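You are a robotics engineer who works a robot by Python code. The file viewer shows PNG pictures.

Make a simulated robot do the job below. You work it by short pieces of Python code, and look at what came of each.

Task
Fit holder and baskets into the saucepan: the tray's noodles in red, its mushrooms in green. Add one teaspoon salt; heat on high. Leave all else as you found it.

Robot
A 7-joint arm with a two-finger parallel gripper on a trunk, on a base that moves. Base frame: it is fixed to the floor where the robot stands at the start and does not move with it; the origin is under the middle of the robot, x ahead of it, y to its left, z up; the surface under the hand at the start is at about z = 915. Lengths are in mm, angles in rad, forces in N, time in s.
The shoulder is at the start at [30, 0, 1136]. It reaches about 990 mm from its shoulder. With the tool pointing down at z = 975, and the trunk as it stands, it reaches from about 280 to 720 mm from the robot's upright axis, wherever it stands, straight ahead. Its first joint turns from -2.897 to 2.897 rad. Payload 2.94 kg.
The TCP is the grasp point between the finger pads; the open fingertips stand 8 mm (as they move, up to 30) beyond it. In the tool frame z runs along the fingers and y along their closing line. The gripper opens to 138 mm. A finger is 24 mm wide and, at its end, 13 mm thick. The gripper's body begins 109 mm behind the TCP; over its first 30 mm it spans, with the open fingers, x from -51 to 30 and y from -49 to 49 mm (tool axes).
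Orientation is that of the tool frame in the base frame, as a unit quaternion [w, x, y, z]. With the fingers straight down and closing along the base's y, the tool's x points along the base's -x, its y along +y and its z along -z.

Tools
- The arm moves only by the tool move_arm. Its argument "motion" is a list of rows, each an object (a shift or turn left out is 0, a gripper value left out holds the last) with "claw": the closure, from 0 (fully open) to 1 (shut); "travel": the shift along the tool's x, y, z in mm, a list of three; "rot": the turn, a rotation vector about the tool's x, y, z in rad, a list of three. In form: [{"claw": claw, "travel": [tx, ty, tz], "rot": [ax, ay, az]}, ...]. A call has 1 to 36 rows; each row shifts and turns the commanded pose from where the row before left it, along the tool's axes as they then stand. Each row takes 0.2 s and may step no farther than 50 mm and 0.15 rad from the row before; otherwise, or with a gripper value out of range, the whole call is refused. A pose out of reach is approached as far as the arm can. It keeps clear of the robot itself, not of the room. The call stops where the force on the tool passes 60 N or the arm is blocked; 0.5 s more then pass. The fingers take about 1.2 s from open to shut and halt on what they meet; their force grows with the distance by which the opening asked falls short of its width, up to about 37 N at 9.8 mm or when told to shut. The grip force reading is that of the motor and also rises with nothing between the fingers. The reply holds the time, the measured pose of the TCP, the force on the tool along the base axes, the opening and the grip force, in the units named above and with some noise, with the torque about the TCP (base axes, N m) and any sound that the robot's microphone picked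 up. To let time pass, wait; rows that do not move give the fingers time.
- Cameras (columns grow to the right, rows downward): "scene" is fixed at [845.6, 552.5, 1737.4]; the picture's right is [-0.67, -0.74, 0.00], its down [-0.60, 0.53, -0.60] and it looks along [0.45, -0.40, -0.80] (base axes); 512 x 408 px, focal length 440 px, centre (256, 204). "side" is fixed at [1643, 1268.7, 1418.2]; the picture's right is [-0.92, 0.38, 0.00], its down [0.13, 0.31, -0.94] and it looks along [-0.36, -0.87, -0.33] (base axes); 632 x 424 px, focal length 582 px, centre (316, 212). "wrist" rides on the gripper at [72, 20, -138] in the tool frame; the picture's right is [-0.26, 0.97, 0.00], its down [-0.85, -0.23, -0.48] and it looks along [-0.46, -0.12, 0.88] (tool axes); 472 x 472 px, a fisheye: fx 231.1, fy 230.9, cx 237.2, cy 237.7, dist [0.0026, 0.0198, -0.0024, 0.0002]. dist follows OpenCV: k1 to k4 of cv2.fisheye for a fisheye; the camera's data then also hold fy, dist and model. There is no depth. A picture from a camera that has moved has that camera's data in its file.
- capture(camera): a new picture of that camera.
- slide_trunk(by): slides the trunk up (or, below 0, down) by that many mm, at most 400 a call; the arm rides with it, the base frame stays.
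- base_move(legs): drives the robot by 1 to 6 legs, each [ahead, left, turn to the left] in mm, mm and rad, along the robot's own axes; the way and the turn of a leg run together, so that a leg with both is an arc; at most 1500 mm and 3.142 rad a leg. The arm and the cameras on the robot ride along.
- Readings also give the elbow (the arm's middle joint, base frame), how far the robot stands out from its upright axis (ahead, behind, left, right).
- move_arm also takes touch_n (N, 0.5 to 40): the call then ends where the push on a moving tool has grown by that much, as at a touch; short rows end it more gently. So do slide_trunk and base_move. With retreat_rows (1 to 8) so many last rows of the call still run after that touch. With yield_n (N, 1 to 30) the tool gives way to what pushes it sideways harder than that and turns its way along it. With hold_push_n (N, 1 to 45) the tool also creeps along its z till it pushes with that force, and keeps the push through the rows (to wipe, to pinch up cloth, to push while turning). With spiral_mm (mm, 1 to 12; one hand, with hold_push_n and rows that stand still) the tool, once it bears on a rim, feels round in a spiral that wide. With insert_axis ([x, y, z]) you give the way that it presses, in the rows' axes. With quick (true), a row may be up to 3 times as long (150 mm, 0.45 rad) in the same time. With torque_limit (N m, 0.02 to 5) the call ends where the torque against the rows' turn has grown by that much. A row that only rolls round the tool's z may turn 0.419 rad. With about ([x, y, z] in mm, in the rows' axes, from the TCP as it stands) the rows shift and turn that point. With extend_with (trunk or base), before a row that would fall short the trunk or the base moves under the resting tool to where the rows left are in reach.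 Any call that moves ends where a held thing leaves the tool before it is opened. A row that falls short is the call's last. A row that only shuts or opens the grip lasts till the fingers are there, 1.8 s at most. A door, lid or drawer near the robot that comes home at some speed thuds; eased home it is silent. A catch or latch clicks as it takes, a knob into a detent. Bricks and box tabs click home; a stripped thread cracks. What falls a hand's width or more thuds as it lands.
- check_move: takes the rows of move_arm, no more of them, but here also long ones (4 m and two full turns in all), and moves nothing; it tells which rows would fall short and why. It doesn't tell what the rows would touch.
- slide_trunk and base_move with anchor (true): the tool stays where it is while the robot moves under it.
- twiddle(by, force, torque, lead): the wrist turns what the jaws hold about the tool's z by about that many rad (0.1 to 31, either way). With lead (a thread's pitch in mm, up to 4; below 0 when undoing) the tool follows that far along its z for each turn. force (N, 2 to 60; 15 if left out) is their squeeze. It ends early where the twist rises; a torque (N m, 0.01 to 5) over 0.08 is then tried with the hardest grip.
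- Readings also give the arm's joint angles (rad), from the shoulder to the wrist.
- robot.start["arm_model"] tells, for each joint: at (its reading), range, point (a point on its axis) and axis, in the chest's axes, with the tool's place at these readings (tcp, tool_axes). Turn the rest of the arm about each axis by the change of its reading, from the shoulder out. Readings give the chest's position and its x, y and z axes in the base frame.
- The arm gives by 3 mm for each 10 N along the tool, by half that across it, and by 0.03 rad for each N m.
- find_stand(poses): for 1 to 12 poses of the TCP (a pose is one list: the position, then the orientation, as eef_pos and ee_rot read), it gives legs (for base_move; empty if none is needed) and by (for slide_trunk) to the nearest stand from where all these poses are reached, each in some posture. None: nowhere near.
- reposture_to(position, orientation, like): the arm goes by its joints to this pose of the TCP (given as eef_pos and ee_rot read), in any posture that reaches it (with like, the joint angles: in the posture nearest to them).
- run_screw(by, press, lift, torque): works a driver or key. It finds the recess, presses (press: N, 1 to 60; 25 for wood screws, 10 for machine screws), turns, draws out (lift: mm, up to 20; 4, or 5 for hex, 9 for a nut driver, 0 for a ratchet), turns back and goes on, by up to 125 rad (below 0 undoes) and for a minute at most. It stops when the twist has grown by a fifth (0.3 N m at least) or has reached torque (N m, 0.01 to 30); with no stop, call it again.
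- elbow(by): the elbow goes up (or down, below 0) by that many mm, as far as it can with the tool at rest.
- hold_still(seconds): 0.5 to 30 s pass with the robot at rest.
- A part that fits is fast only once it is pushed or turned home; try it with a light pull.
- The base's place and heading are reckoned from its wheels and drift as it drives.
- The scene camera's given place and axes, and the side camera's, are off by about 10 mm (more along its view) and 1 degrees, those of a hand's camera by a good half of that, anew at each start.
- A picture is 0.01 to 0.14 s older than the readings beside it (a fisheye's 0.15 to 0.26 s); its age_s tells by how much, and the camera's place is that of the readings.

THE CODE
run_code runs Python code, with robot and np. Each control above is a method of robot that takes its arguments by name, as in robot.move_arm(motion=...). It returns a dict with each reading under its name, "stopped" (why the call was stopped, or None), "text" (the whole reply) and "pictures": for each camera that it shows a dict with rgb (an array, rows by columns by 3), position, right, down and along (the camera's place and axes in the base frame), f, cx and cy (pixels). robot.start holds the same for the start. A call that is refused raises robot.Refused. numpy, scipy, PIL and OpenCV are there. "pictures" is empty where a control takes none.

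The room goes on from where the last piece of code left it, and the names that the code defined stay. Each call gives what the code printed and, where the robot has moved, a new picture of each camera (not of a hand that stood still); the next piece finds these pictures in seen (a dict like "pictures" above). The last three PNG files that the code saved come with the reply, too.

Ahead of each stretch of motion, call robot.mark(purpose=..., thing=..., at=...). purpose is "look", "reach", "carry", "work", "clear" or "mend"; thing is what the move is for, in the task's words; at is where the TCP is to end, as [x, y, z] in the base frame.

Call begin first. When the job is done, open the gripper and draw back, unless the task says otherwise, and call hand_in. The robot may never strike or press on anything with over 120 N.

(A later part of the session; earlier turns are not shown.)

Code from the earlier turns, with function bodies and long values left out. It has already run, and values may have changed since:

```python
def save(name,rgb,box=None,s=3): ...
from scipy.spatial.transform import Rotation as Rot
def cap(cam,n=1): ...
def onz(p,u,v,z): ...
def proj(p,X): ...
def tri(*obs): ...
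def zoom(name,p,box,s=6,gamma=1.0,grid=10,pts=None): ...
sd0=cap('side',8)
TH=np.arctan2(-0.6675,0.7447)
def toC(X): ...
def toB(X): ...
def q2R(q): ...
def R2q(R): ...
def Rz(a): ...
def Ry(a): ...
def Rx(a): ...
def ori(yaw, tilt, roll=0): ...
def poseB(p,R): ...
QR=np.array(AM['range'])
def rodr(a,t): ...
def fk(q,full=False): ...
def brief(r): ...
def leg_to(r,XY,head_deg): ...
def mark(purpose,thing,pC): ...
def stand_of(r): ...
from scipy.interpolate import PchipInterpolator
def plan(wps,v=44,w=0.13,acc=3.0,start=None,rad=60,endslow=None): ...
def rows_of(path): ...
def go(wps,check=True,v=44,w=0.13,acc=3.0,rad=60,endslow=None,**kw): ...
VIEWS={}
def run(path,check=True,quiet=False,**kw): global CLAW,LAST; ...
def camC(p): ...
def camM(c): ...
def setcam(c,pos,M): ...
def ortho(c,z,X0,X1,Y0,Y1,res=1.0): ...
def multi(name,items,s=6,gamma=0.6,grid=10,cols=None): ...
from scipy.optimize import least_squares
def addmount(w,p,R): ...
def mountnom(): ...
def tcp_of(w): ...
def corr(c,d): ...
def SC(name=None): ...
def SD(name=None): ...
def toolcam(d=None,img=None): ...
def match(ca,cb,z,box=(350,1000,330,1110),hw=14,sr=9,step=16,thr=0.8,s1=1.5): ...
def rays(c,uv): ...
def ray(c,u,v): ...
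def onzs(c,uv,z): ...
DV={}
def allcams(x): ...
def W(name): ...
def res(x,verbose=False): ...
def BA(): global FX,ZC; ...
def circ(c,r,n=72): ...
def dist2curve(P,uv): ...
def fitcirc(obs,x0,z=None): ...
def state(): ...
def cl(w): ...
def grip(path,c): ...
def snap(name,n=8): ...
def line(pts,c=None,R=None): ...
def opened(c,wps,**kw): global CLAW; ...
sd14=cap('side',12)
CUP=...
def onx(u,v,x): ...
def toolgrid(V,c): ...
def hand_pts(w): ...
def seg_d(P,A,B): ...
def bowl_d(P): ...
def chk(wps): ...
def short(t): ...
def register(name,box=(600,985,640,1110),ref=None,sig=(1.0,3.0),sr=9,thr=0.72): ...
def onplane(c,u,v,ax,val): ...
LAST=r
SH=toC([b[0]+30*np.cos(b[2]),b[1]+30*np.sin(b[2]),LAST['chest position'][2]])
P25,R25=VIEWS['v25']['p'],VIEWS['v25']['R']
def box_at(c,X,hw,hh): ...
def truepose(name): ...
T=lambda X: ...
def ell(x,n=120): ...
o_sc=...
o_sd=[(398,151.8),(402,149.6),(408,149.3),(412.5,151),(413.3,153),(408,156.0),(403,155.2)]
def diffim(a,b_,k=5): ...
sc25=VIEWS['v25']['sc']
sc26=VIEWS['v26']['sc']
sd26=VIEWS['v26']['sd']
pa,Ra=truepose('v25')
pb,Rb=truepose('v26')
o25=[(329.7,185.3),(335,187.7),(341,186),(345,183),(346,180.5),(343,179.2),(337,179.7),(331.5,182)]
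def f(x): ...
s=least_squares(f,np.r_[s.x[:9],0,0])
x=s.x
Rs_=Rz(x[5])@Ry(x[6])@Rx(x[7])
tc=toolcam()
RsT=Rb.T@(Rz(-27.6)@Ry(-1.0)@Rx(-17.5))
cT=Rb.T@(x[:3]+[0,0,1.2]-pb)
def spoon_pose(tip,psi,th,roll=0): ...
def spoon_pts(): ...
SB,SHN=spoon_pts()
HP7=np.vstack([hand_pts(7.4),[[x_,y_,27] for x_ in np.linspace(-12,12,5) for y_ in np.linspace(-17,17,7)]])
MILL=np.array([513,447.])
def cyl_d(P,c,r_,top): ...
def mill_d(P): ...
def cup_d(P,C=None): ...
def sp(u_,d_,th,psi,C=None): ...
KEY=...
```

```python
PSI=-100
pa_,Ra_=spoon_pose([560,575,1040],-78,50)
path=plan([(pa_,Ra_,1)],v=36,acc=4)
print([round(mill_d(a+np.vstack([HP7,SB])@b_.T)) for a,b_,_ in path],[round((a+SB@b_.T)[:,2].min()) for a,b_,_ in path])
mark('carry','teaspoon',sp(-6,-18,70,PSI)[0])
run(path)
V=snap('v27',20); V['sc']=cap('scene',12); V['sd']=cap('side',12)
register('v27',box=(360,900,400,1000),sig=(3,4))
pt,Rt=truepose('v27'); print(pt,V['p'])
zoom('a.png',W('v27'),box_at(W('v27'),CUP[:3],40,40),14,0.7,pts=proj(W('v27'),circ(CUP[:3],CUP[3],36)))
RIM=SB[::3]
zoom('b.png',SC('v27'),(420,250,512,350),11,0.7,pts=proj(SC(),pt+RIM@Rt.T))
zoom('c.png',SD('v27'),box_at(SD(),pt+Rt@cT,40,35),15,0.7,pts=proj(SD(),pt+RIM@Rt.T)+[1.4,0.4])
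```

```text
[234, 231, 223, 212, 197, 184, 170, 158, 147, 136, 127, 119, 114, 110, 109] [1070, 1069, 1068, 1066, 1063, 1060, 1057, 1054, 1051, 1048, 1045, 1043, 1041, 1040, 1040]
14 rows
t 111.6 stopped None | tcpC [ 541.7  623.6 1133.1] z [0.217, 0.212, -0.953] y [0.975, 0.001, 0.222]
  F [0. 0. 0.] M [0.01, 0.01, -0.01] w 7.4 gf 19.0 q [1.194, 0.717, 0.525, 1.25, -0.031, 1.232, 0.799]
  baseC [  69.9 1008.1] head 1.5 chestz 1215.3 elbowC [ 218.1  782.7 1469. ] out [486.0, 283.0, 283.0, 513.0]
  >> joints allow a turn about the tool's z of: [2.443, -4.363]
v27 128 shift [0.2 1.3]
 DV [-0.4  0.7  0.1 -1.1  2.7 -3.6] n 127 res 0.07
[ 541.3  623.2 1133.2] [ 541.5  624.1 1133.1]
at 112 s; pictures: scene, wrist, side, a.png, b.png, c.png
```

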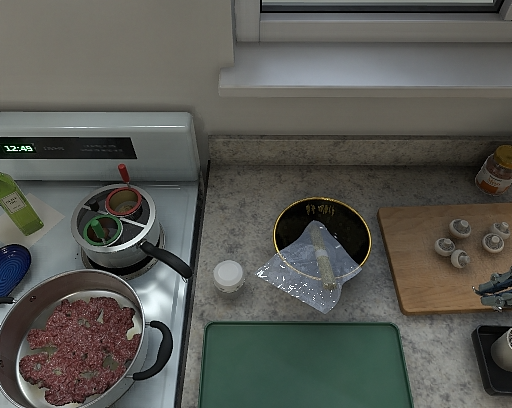

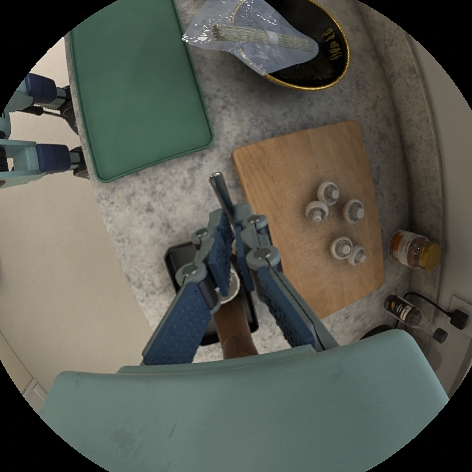

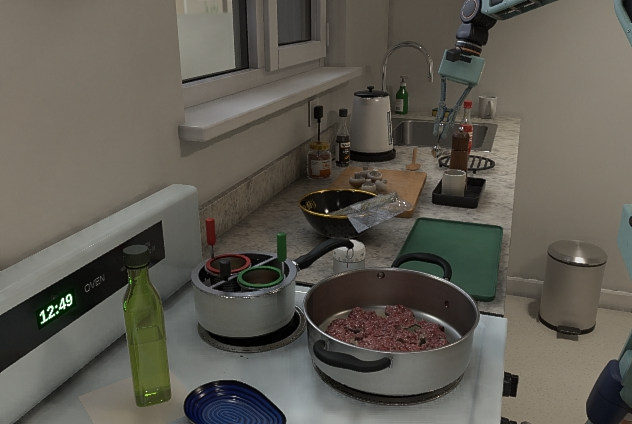

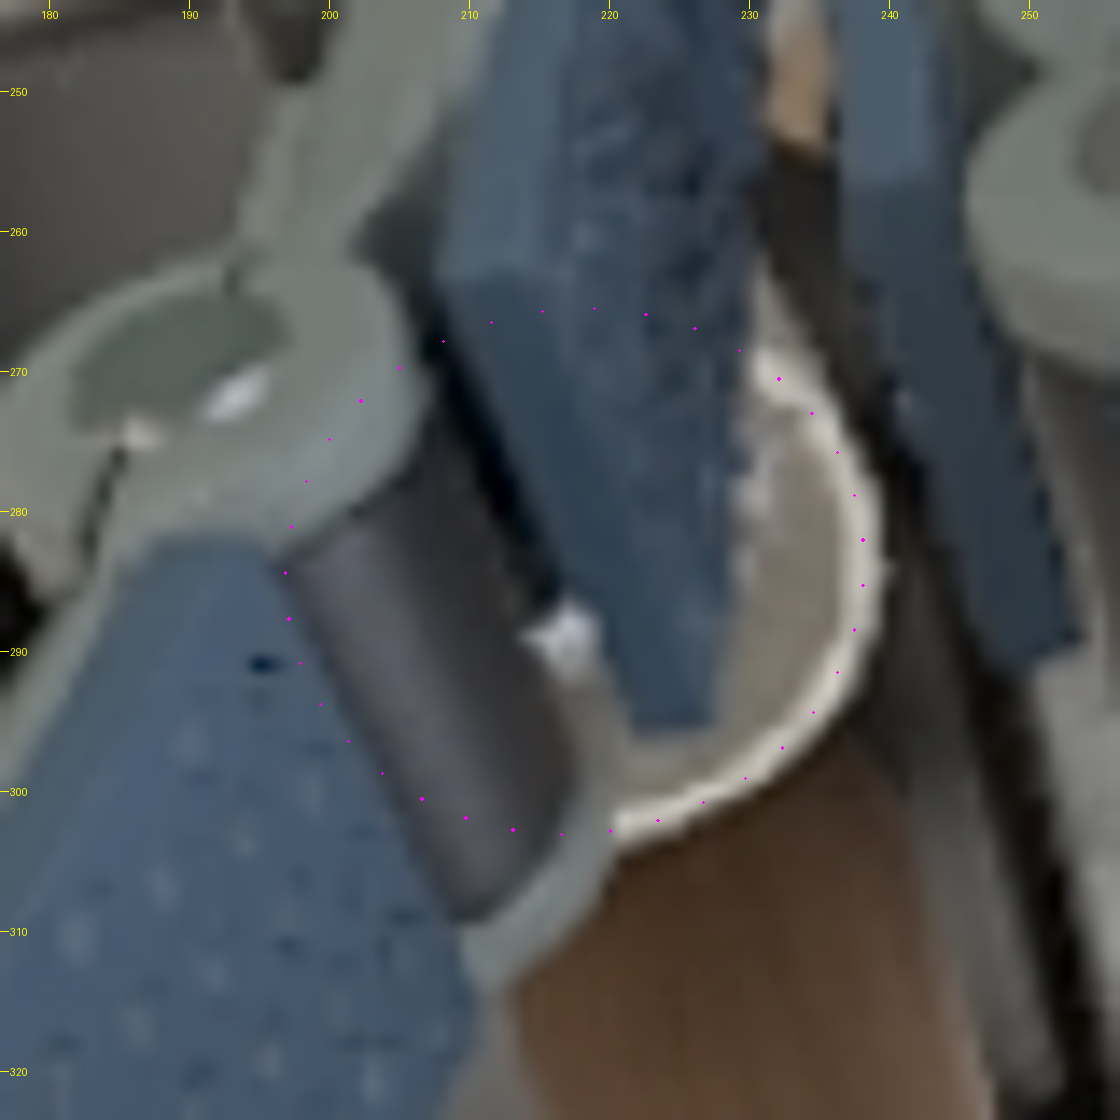

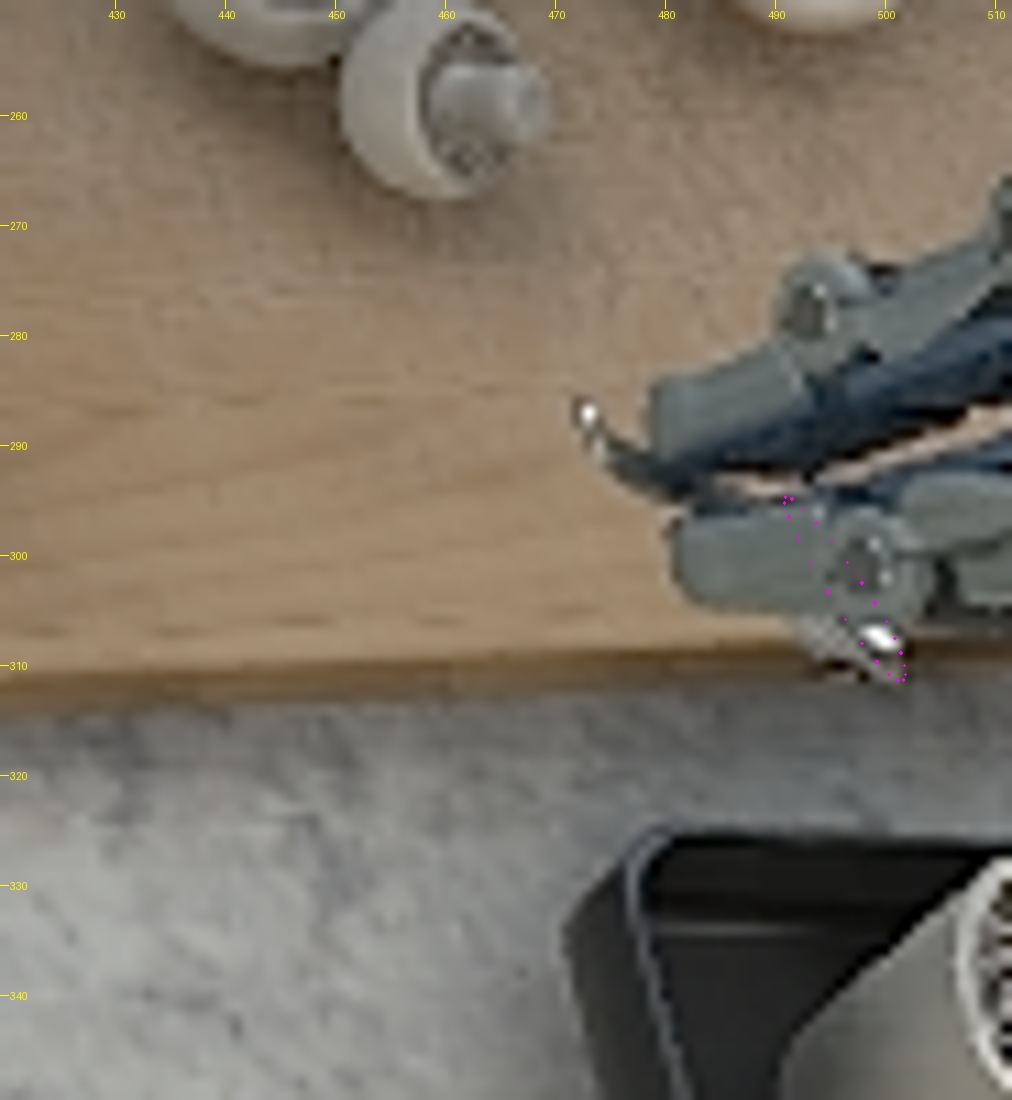

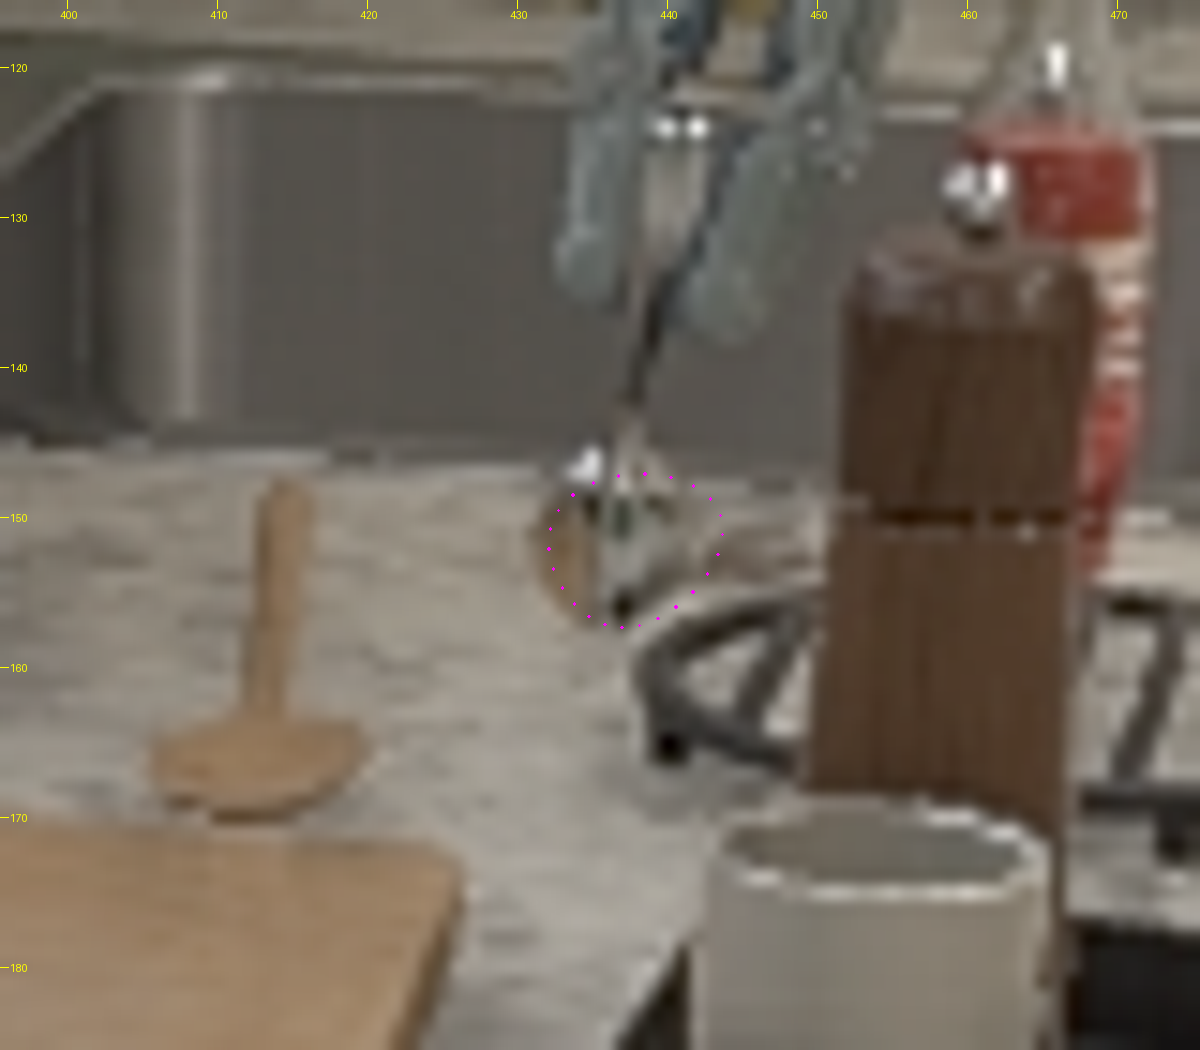

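```python
CUPR=CUP+[0.2,0.9,0,0]
def clear(path,C=None):
    C=CUPR if C is None else C
    for nm,fn in (('mill',lambda a,b_:mill_d(a+HP7@b_.T)),('hand',lambda a,b_:cup_d(a+HP7@b_.T,C)),('handle',lambda a,b_:cup_d(a+SHN@b_.T,C)),('bowl',lambda a,b_:cup_d(a+SB@b_.T,C))):
        print(nm,[round(fn(a,b_)) for a,b_,_ in path])
def where(C=None):
    C=CUPR if C is None else C
    p,R=state(); Rs=R@RsT; t=Rz(PSI).T@(p+R@cT+22*Rs[:,0]-C[:3]); print('tip u,v,d',t[0].round(1),t[1].round(1),-t[2].round(1),'psi,pitch,roll',Rot.from_matrix(Rs).as_euler('ZYX',degrees=True))
K=lambda *k:(*sp(*k,PSI,CUPR),1)
path=plan([K(-1,-22,68),K(-1,-5,70),K(-1,20,70)],v=20,w=0.09,acc=3,rad=12,endslow=4); clear(path)
path2=plan([K(2,38,68),K(7,50,64)],v=4,w=0.03,acc=1,rad=6,start=path[-1][:2]); clear(path2)
mark('work','salt',path2[-1][0])
run(path); where()
path2=plan([K(2,38,68),K(7,50,64)],v=4,w=0.03,acc=1,rad=6)
run(path2,touch_n=4); where()
V=snap('v28',12); V['sd']=cap('side',12); DV['v28']=np.zeros(6)
def show(n):
    zoom('a.png',W(n),(175,160,305,300),8,0.6,pts=np.vstack([proj(W(n),circ(CUPR[:3],CUP[3],36)),[[216,173]]]))
    multi('b.png',[(SD(n),(420,130,490,210)),(SC(n),(452,300,512,380))],11,0.7)
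show('v28')
```

```text
mill [144, 140, 133, 122, 109, 95, 80, 66, 53, 46, 42, 40]
hand [124, 122, 117, 111, 105, 101, 98, 94, 80, 67, 58, 54]
handle [97, 94, 88, 80, 74, 69, 65, 62, 49, 36, 27, 23]
bowl [58, 54, 48, 40, 33, 30, 30, 31, 22, 14, 11, 10]
mill [40, 38, 37, 36, 35, 34, 34, 34, 34, 34]
hand [54, 50, 46, 43, 39, 36, 32, 28, 25, 21]
handle [23, 20, 17, 14, 12, 11, 10, 10, 9, 8]
bowl [10, 9, 9, 10, 10, 10, 11, 11, 12, 12]
11 rows
t 114.3 stopped None | tcpC [ 510.8  544.2 1077.4] z [0.334, 0.422, -0.843] y [0.893, -0.427, 0.14]
  F [-0.2  0.6 -0.5] M [0.03, -0.03, 0.0] w 7.4 gf 19.2 q [1.293, 1.052, 0.494, 0.866, 0.115, 1.459, 0.99]
  baseC [  69.9 1008.1] head 1.5 chestz 1215.8 elbowC [ 212.1  708.6 1368.4] out [457.0, 283.0, 283.0, 650.0]
  >> joints allow a turn about the tool's z of: [2.269, -4.363]
tip u,v,d 0.0 -0.2 20.8 psi,pitch,roll [-100.1   69.7   -0.1]
8 rows
t 116.3 stopped None | tcpC [ 512.6  547.3 1049.4] z [0.322, 0.343, -0.883] y [0.895, -0.413, 0.166]
  F [-0.5 -0.3  0.6] M [-0.0, -0.03, -0.02] w 7.4 gf 18.7 q [1.293, 0.997, 0.471, 1.03, 0.089, 1.281, 0.962]
  baseC [  70.  1008.1] head 1.5 chestz 1215.8 elbowC [ 209.2  714.9 1383.5] out [458.0, 283.0, 283.0, 624.0]
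  >> joints allow a turn about the tool's z of: [2.269, -4.363]
tip u,v,d 6.1 1.1 47.7 psi,pitch,roll [-99.7  64.4   0.4]
at 119 s; pictures: scene, wrist, side, a.png, b.png
```

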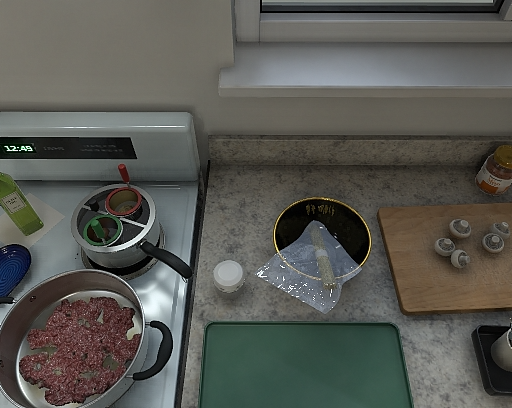

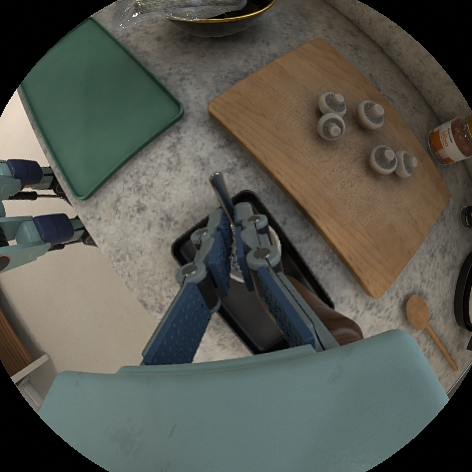

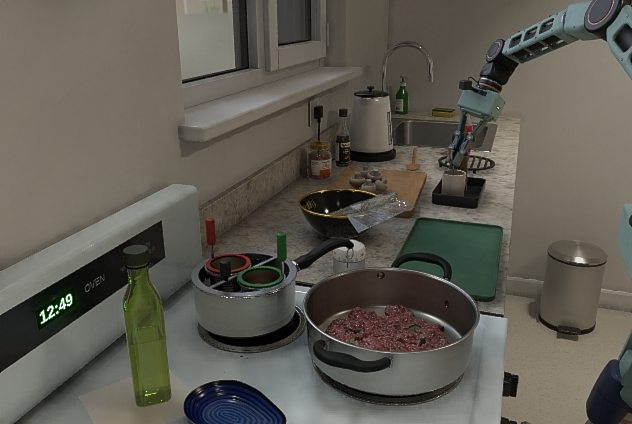

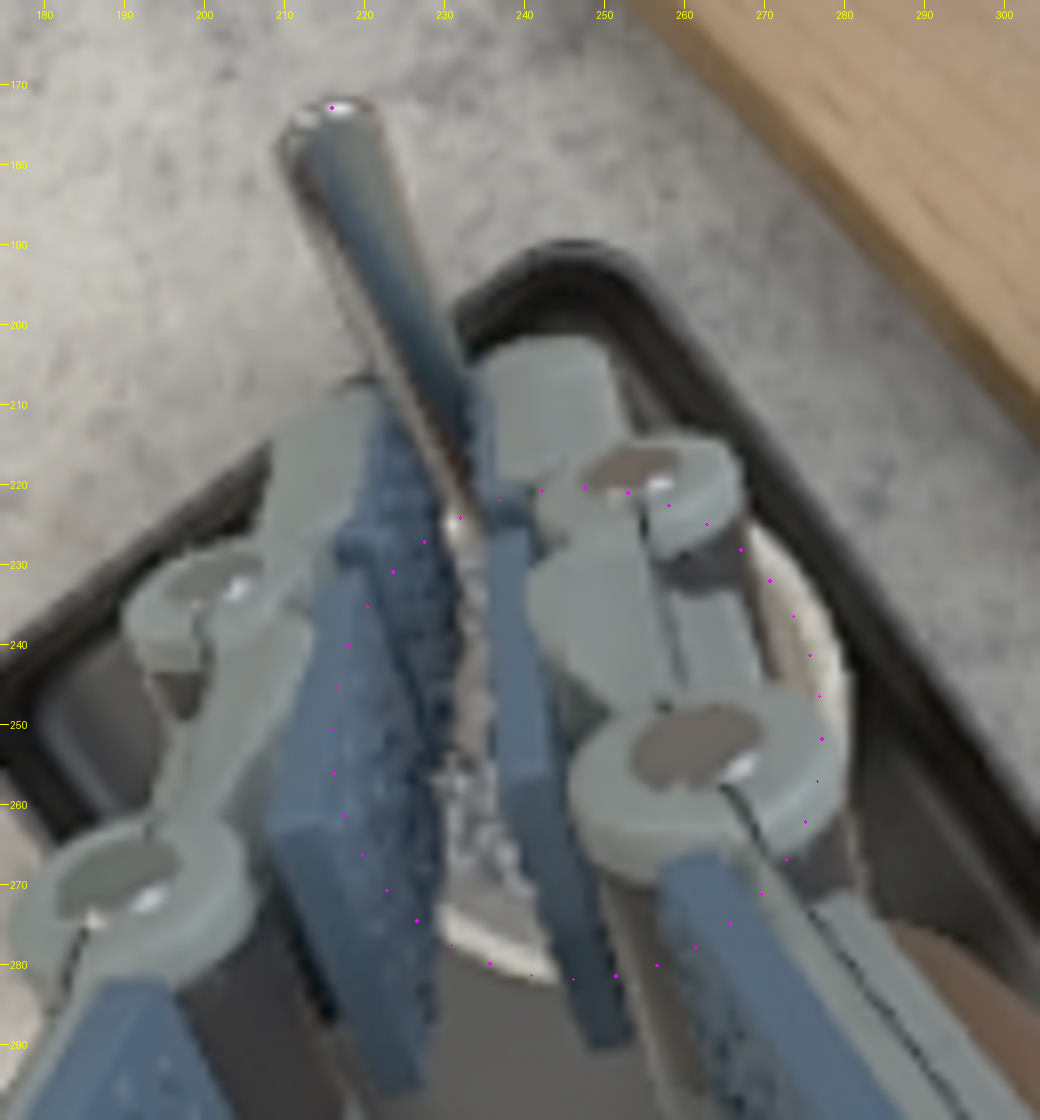

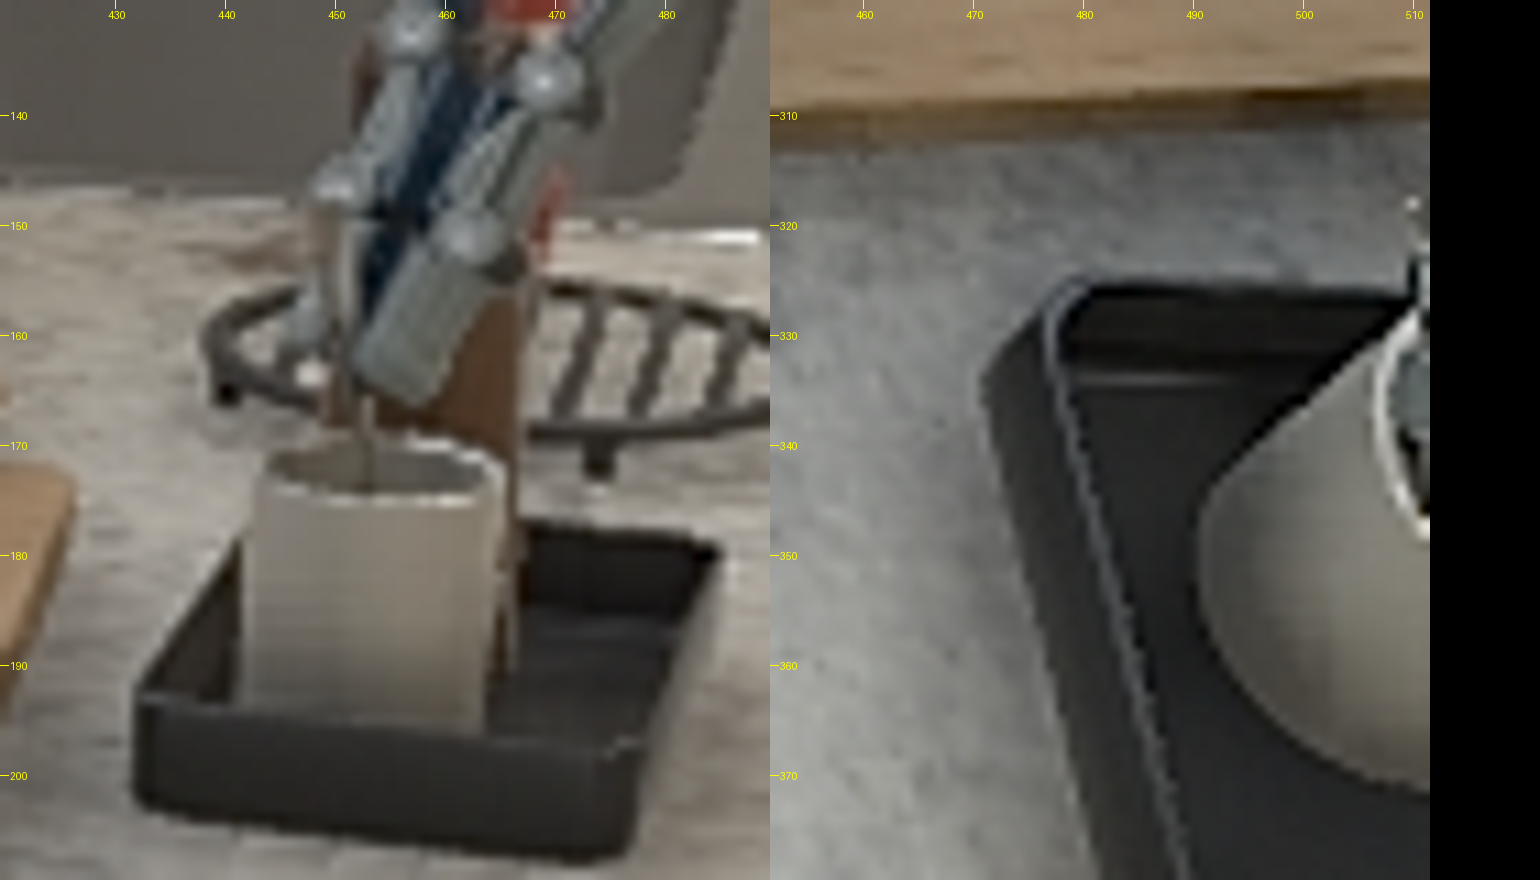

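```python
print(fitcirc([(W('v28'),[(279,248),(275,235),(269,227.5),(231,275),(237,278.7),(243,280.5)])],CUPR,CUPR[2]))
CUPR=CUPR+[1.2,0.4,0,0]
path=plan([K(14,53,57),K(20.5,50,50.5),K(22.5,43,45.5)],v=4,w=0.035,acc=1,rad=5); clear(path)
run(path,touch_n=4); where()
V=snap('v29',12); V['sd']=cap('side',12); DV['v29']=np.zeros(6); show('v29')
```

```text
(array([516.8, 525.9, 993.3,  28.7]), 0.11)
mill [35, 38, 39, 41, 43, 46, 49, 52, 56, 61, 66]
hand [23, 21, 18, 16, 14, 13, 13, 12, 13, 14, 15]
handle [9, 8, 7, 6, 5, 4, 4, 4, 4, 4, 4]
bowl [12, 13, 13, 13, 13, 11, 9, 8, 7, 6, 5]
10 rows
t 125.2 stopped None | tcpC [ 516.2  563.7 1037.9] z [0.263, 0.042, -0.964] y [0.908, -0.348, 0.233]
  F [-0.3  0.3  0.2] M [-0.01, -0.01, -0.01] w 7.4 gf 18.6 q [1.203, 0.757, 0.384, 1.426, -0.033, 0.86, 1.037]
  baseC [  69.9 1008.1] head 1.5 chestz 1215.8 elbowC [ 212.9  768.3 1453.5] out [461.0, 283.0, 283.0, 523.0]
  >> joints allow a turn about the tool's z of: [2.443, -4.712]
tip u,v,d 22.3 0.0 44.1 psi,pitch,roll [-100.2   45.5   -0.2]
at 128 s; pictures: scene, wrist, side, a.png, b.png
```

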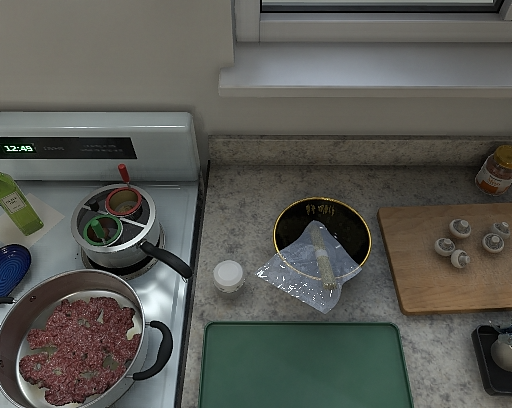

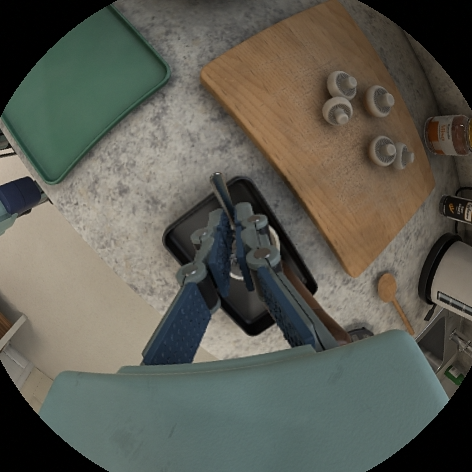

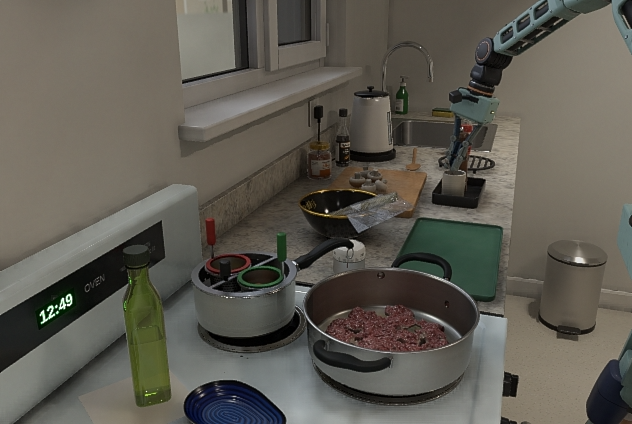

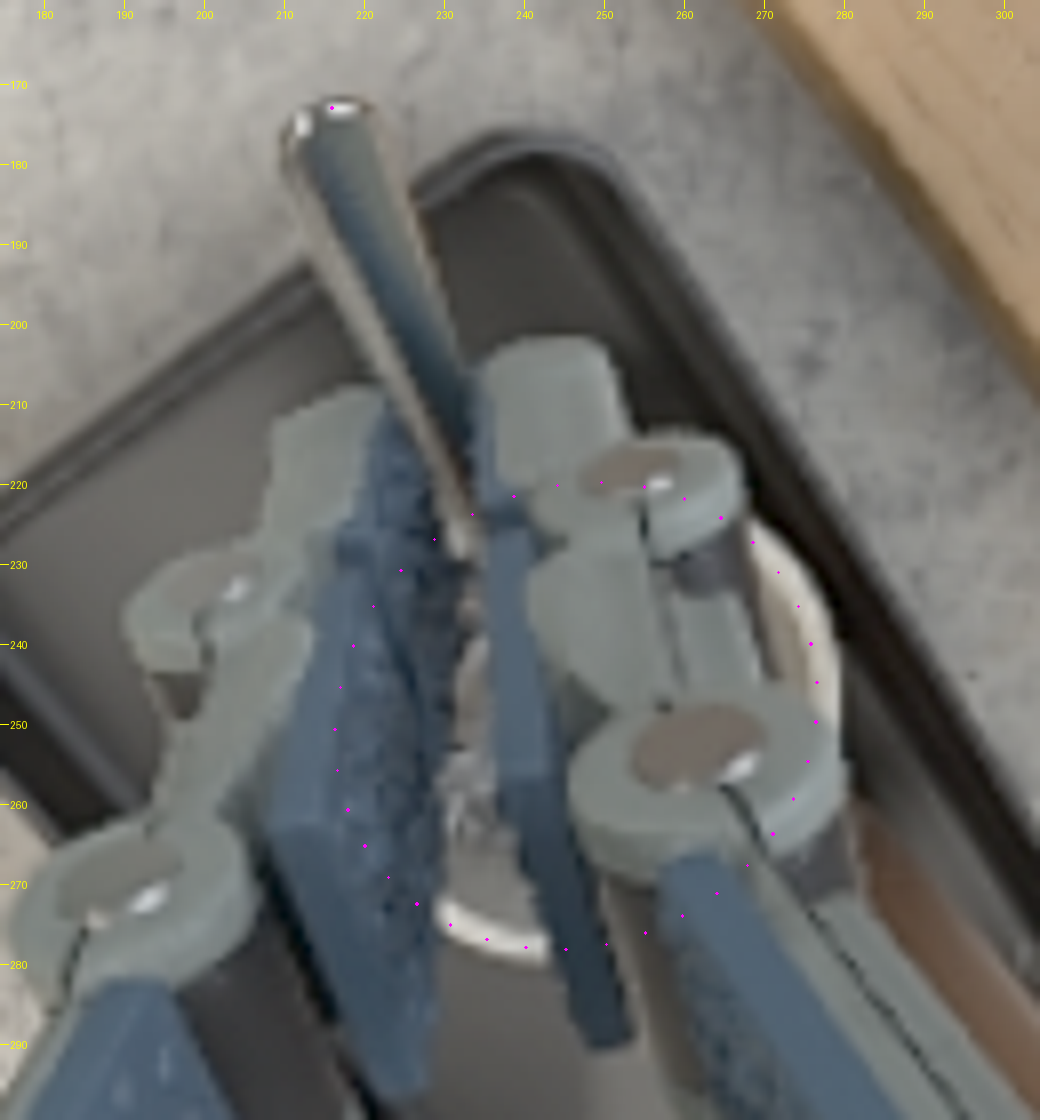

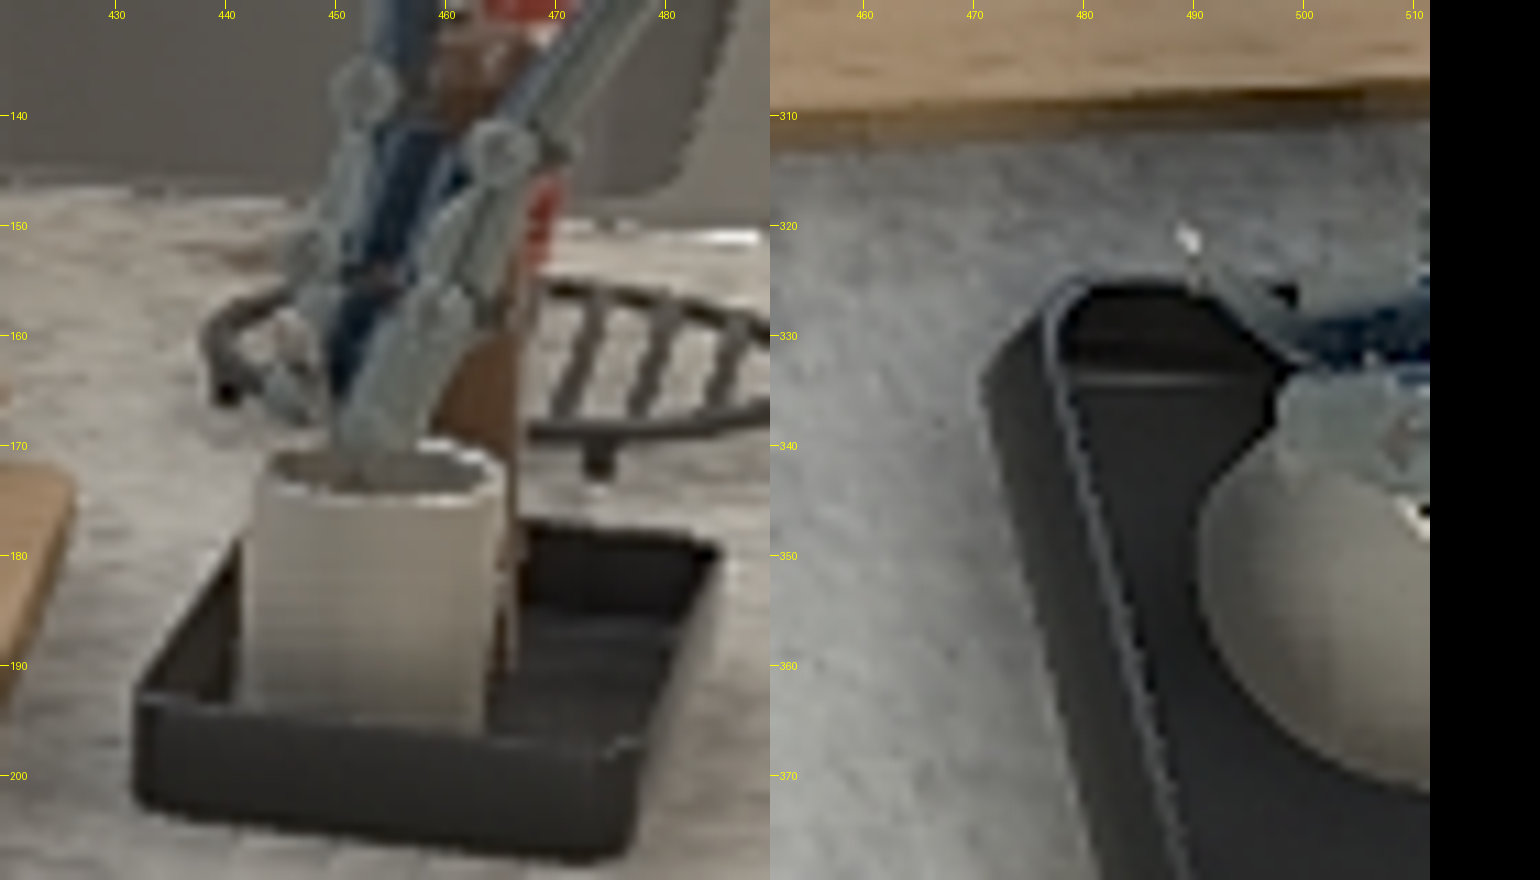

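```python
path=plan([K(23.5,34,39.5),K(23.5,23,31),K(23,13,22),K(22,4,13.5),K(20.5,-5,5),K(19,-17,-1)],v=5,w=0.04,acc=1.5,rad=5,endslow=3); clear(path)
run(path); where()
V=snap('v30',12); V['sd']=cap('side',16); DV['v30']=np.zeros(6); show('v30')
```

```text
mill [65, 69, 76, 81, 84, 86, 88, 90, 92, 94, 96, 98, 100, 102, 103, 105, 106, 108, 109, 110, 112, 113, 113]
hand [14, 15, 17, 19, 21, 22, 23, 24, 25, 26, 27, 28, 28, 29, 30, 30, 31, 31, 32, 33, 35, 36, 36]
handle [3, 4, 4, 4, 5, 5, 5, 5, 6, 6, 6, 6, 6, 6, 6, 6, 6, 7, 7, 9, 11, 13, 14]
bowl [5, 5, 4, 4, 4, 4, 4, 4, 4, 4, 4, 4, 5, 5, 5, 6, 6, 6, 8, 11, 12, 13, 14]
22 rows
t 136.3 stopped None | tcpC [ 522.6  613.3 1031.1] z [0.139, -0.679, -0.721] y [0.946, -0.124, 0.299]
  F [-0.4  0.9 -1. ] M [-0.02, 0.02, -0.02] w 7.4 gf 18.8 q [-0.096, 0.742, -0.794, 1.988, -0.808, 0.15, 2.197]
  baseC [  69.9 1008.1] head 1.5 chestz 1215.7 elbowC [ 359.4 1021.7 1463.2] out [488.0, 283.0, 283.0, 442.0]
  >> joints allow a turn about the tool's z of: [2.793, -5.585]
tip u,v,d 18.1 -1.0 -18.2 psi,pitch,roll [-100.2   -1.3    0.2]
at 136 s; pictures: scene, wrist, side, a.png, b.png
```

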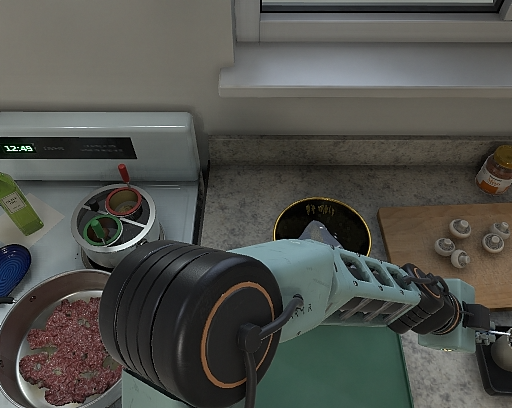

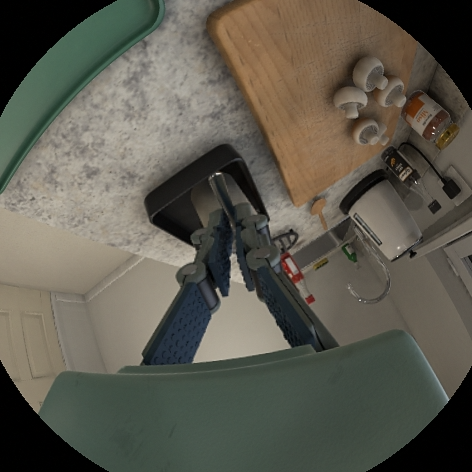

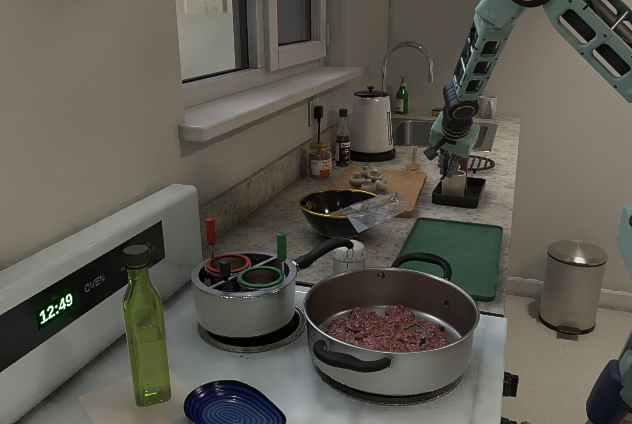

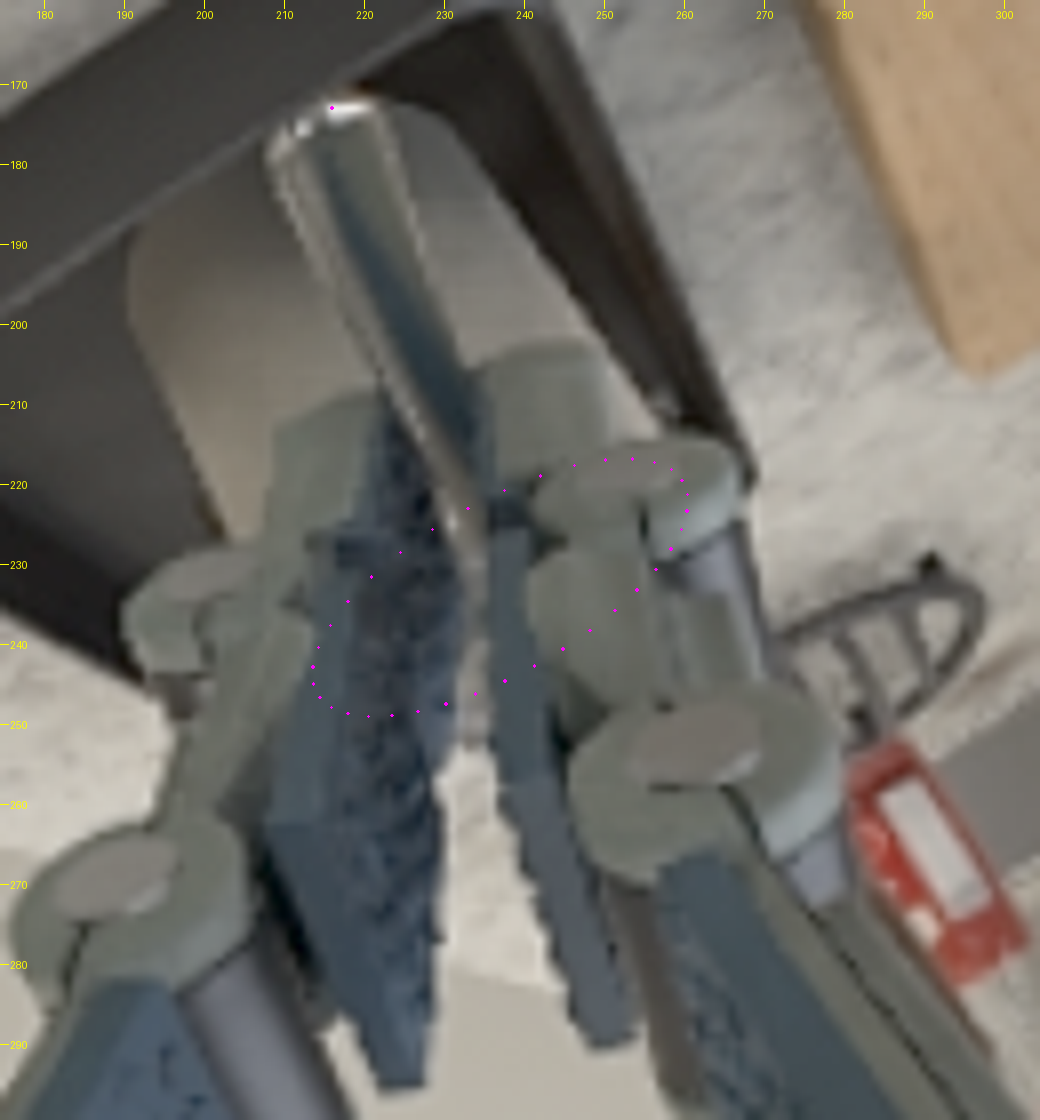

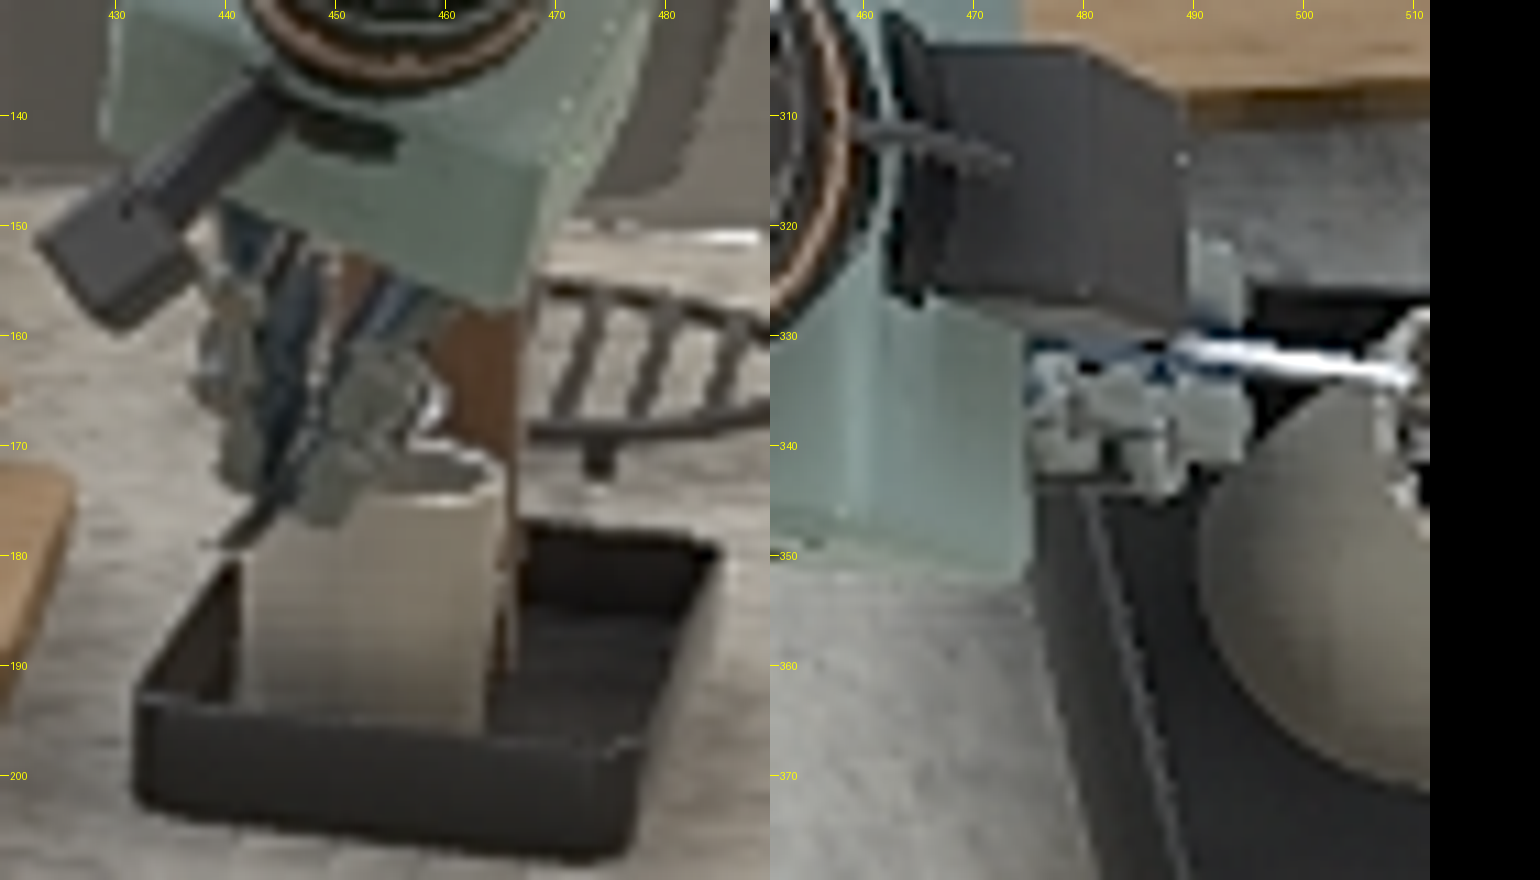

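```python
def chest():
    b=LAST['robot x, y, heading']; return toC([b[0],b[1],LAST['chest position'][2]]),Rz(np.degrees(b[2]-TH))
def ik(p,R,q,it=40,pull=0.0):
    c,Rc=chest(); pt=Rc.T@(p-c); Rt=Rc.T@R; q=np.array(q,float)
    for k in range(it):
        pf,Rf,pts,axs=fk(q,True); e=np.r_[(pt-pf)/300,Rot.from_matrix(Rt@Rf.T).as_rotvec()]
        J=np.vstack([np.cross(axs,pf-pts).T/300,axs.T]); Jp=J.T@np.linalg.inv(J@J.T+1e-4*np.eye(6))
        dq=Jp@e
        if pull and k<3: dq+=(np.eye(7)-Jp@J)@(-pull*q*np.array([0,0,1,0,1,0,0]))
        q=np.clip(q+dq/max(1,np.abs(dq).max()/0.2),QR[:,0],QR[:,1])
        if np.linalg.norm(e)<1e-4 and k>3: break
    return q,np.linalg.norm(e),c+pts@Rc.T
def sim(path,pull=0.0,q=None):
    q=LAST['joint angles'] if q is None else q; Q=[]
    for p,R,_ in path: q,e,_=ik(p,R,q,pull=pull); Q.append(q)
    return np.array(Q)
def tipnow():
    p,R=state(); Rs=R@RsT; return p+R@cT+22*Rs[:,0],Rot.from_matrix(Rs).as_euler('ZYX',degrees=True)
from scipy.interpolate import CubicSpline
def smooth_spoon(keys,n):
    t0,e0=tipnow(); A=np.array([np.r_[t0,e0]]+[np.r_[k] for k in keys],float)
    d=np.r_[0,np.cumsum(np.linalg.norm(np.diff(A,axis=0)*[1,1,1,2,2,2],axis=1))]; cs=PchipInterpolator(d/d[-1],A)
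    s=np.arange(1,n+1)/n; s=(1-np.cos(np.pi*s))/2
    return [(*state(),1)]+[(*spoon_pose(a[:3],*a[3:]),1) for a in cs(s)]
for end in ([740,690,1105,-55,-1,0],[700,650,1110,-55,-1,0],[760,700,1110,-45,-1,0]):
    path=smooth_spoon([[540,530,1060,-95,-1,0],end],18); Q=sim(path); Q2=sim(path,0.1)
    print(end,'\n q6',Q[:,5].round(2).tolist(),'\n',Q2[:,5].round(2).tolist(),'\n maxdq',np.abs(np.diff(Q,axis=0)).max().round(2),'mill',min(mill_d(a+np.vstack([HP7,SB])@b_.T) for a,b_,_ in path))
```

```text
[740, 690, 1105, -55, -1, 0] 
 q6 [0.14, 0.15, 0.16, 0.19, 0.22, 0.24, 0.24, 0.24, 0.23, 0.22, 0.21, 0.19, 0.17, 0.16, 0.14, 0.13, 0.12, 0.12, 0.12] 
 [0.13, 0.13, 0.14, 0.16, 0.18, 0.19, 0.19, 0.18, 0.17, 0.16, 0.15, 0.13, 0.12, 0.11, 0.1, 0.09, 0.08, 0.08, 0.08] 
 maxdq 0.06 mill 36.372224210066726
[700, 650, 1110, -55, -1, 0] 
 q6 [0.14, 0.15, 0.16, 0.19, 0.21, 0.24, 0.24, 0.24, 0.23, 0.22, 0.2, 0.17, 0.14, 0.12, 0.1, 0.08, 0.07, 0.07, 0.07] 
 [0.13, 0.13, 0.14, 0.15, 0.17, 0.19, 0.19, 0.18, 0.17, 0.16, 0.14, 0.12, 0.1, 0.08, 0.06, 0.05, 0.05, 0.04, 0.04] 
 maxdq 0.09 mill 36.372224210066726
[760, 700, 1110, -45, -1, 0] 
 q6 [0.14, 0.15, 0.17, 0.2, 0.23, 0.24, 0.24, 0.23, 0.22, 0.2, 0.17, 0.15, 0.12, 0.1, 0.09, 0.09, 0.09, 0.09, 0.09] 
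 [0.13, 0.13, 0.14, 0.16, 0.18, 0.19, 0.18, 0.17, 0.16, 0.14, 0.12, 0.1, 0.08, 0.07, 0.06, 0.06, 0.06, 0.06, 0.07] 
 maxdq 0.15 mill 36.372224210066726
at 136 s; pictures: none, as the robot has not moved
```

```python
path=smooth_spoon([[545,525,1065,-100,-1,0],[750,690,1135,-85,-1,0]],18); Q=sim(path,0.05)
print(Q[:,5].round(2).tolist(),np.abs(np.diff(Q,axis=0)).max().round(2),'mill',min(mill_d(a+np.vstack([HP7,SB])@b_.T) for a,b_,_ in path))
mark('carry','salt',[690,1190,1120])
run(path)
V=snap('v31',8); V['sc']=cap('scene',24); V['sd']=cap('side',24)
pt,Rt=V['p'],V['R']
zoom('a.png',SC('v31'),box_at(SC(),pt+Rt@cT,30,22),22,0.8,grid=5)
zoom('b.png',SD('v31'),box_at(SD(),pt+Rt@cT,30,22),22,0.7,grid=5)
zoom('c.png',W('v31'),(0,60,400,330),3.5,0.8,grid=20)
```

```text
[0.14, 0.14, 0.17, 0.21, 0.27, 0.33, 0.38, 0.43, 0.48, 0.53, 0.57, 0.6, 0.63, 0.65, 0.67, 0.68, 0.69, 0.69, 0.69] 0.06 mill 36.372224210066726
18 rows
t 140.4 stopped None | tcpC [ 732.1  792.4 1154.1] z [0.311, -0.609, -0.73] y [0.947, 0.131, 0.294]
  F [ 0.1 -0.3 -0.8] M [0.01, -0.0, 0.02] w 7.4 gf 18.8 q [-0.112, 0.627, -0.351, 1.478, -0.646, 0.728, 1.859]
  baseC [  69.9 1008.1] head 1.5 chestz 1215.4 elbowC [ 334.1 1035.4 1489.5] out [683.0, 283.0, 283.0, 283.0]
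  >> joints allow a turn about the tool's z of: [2.269, -5.061]
at 140 s; pictures: scene, wrist, side, a.png, b.png, c.png
```

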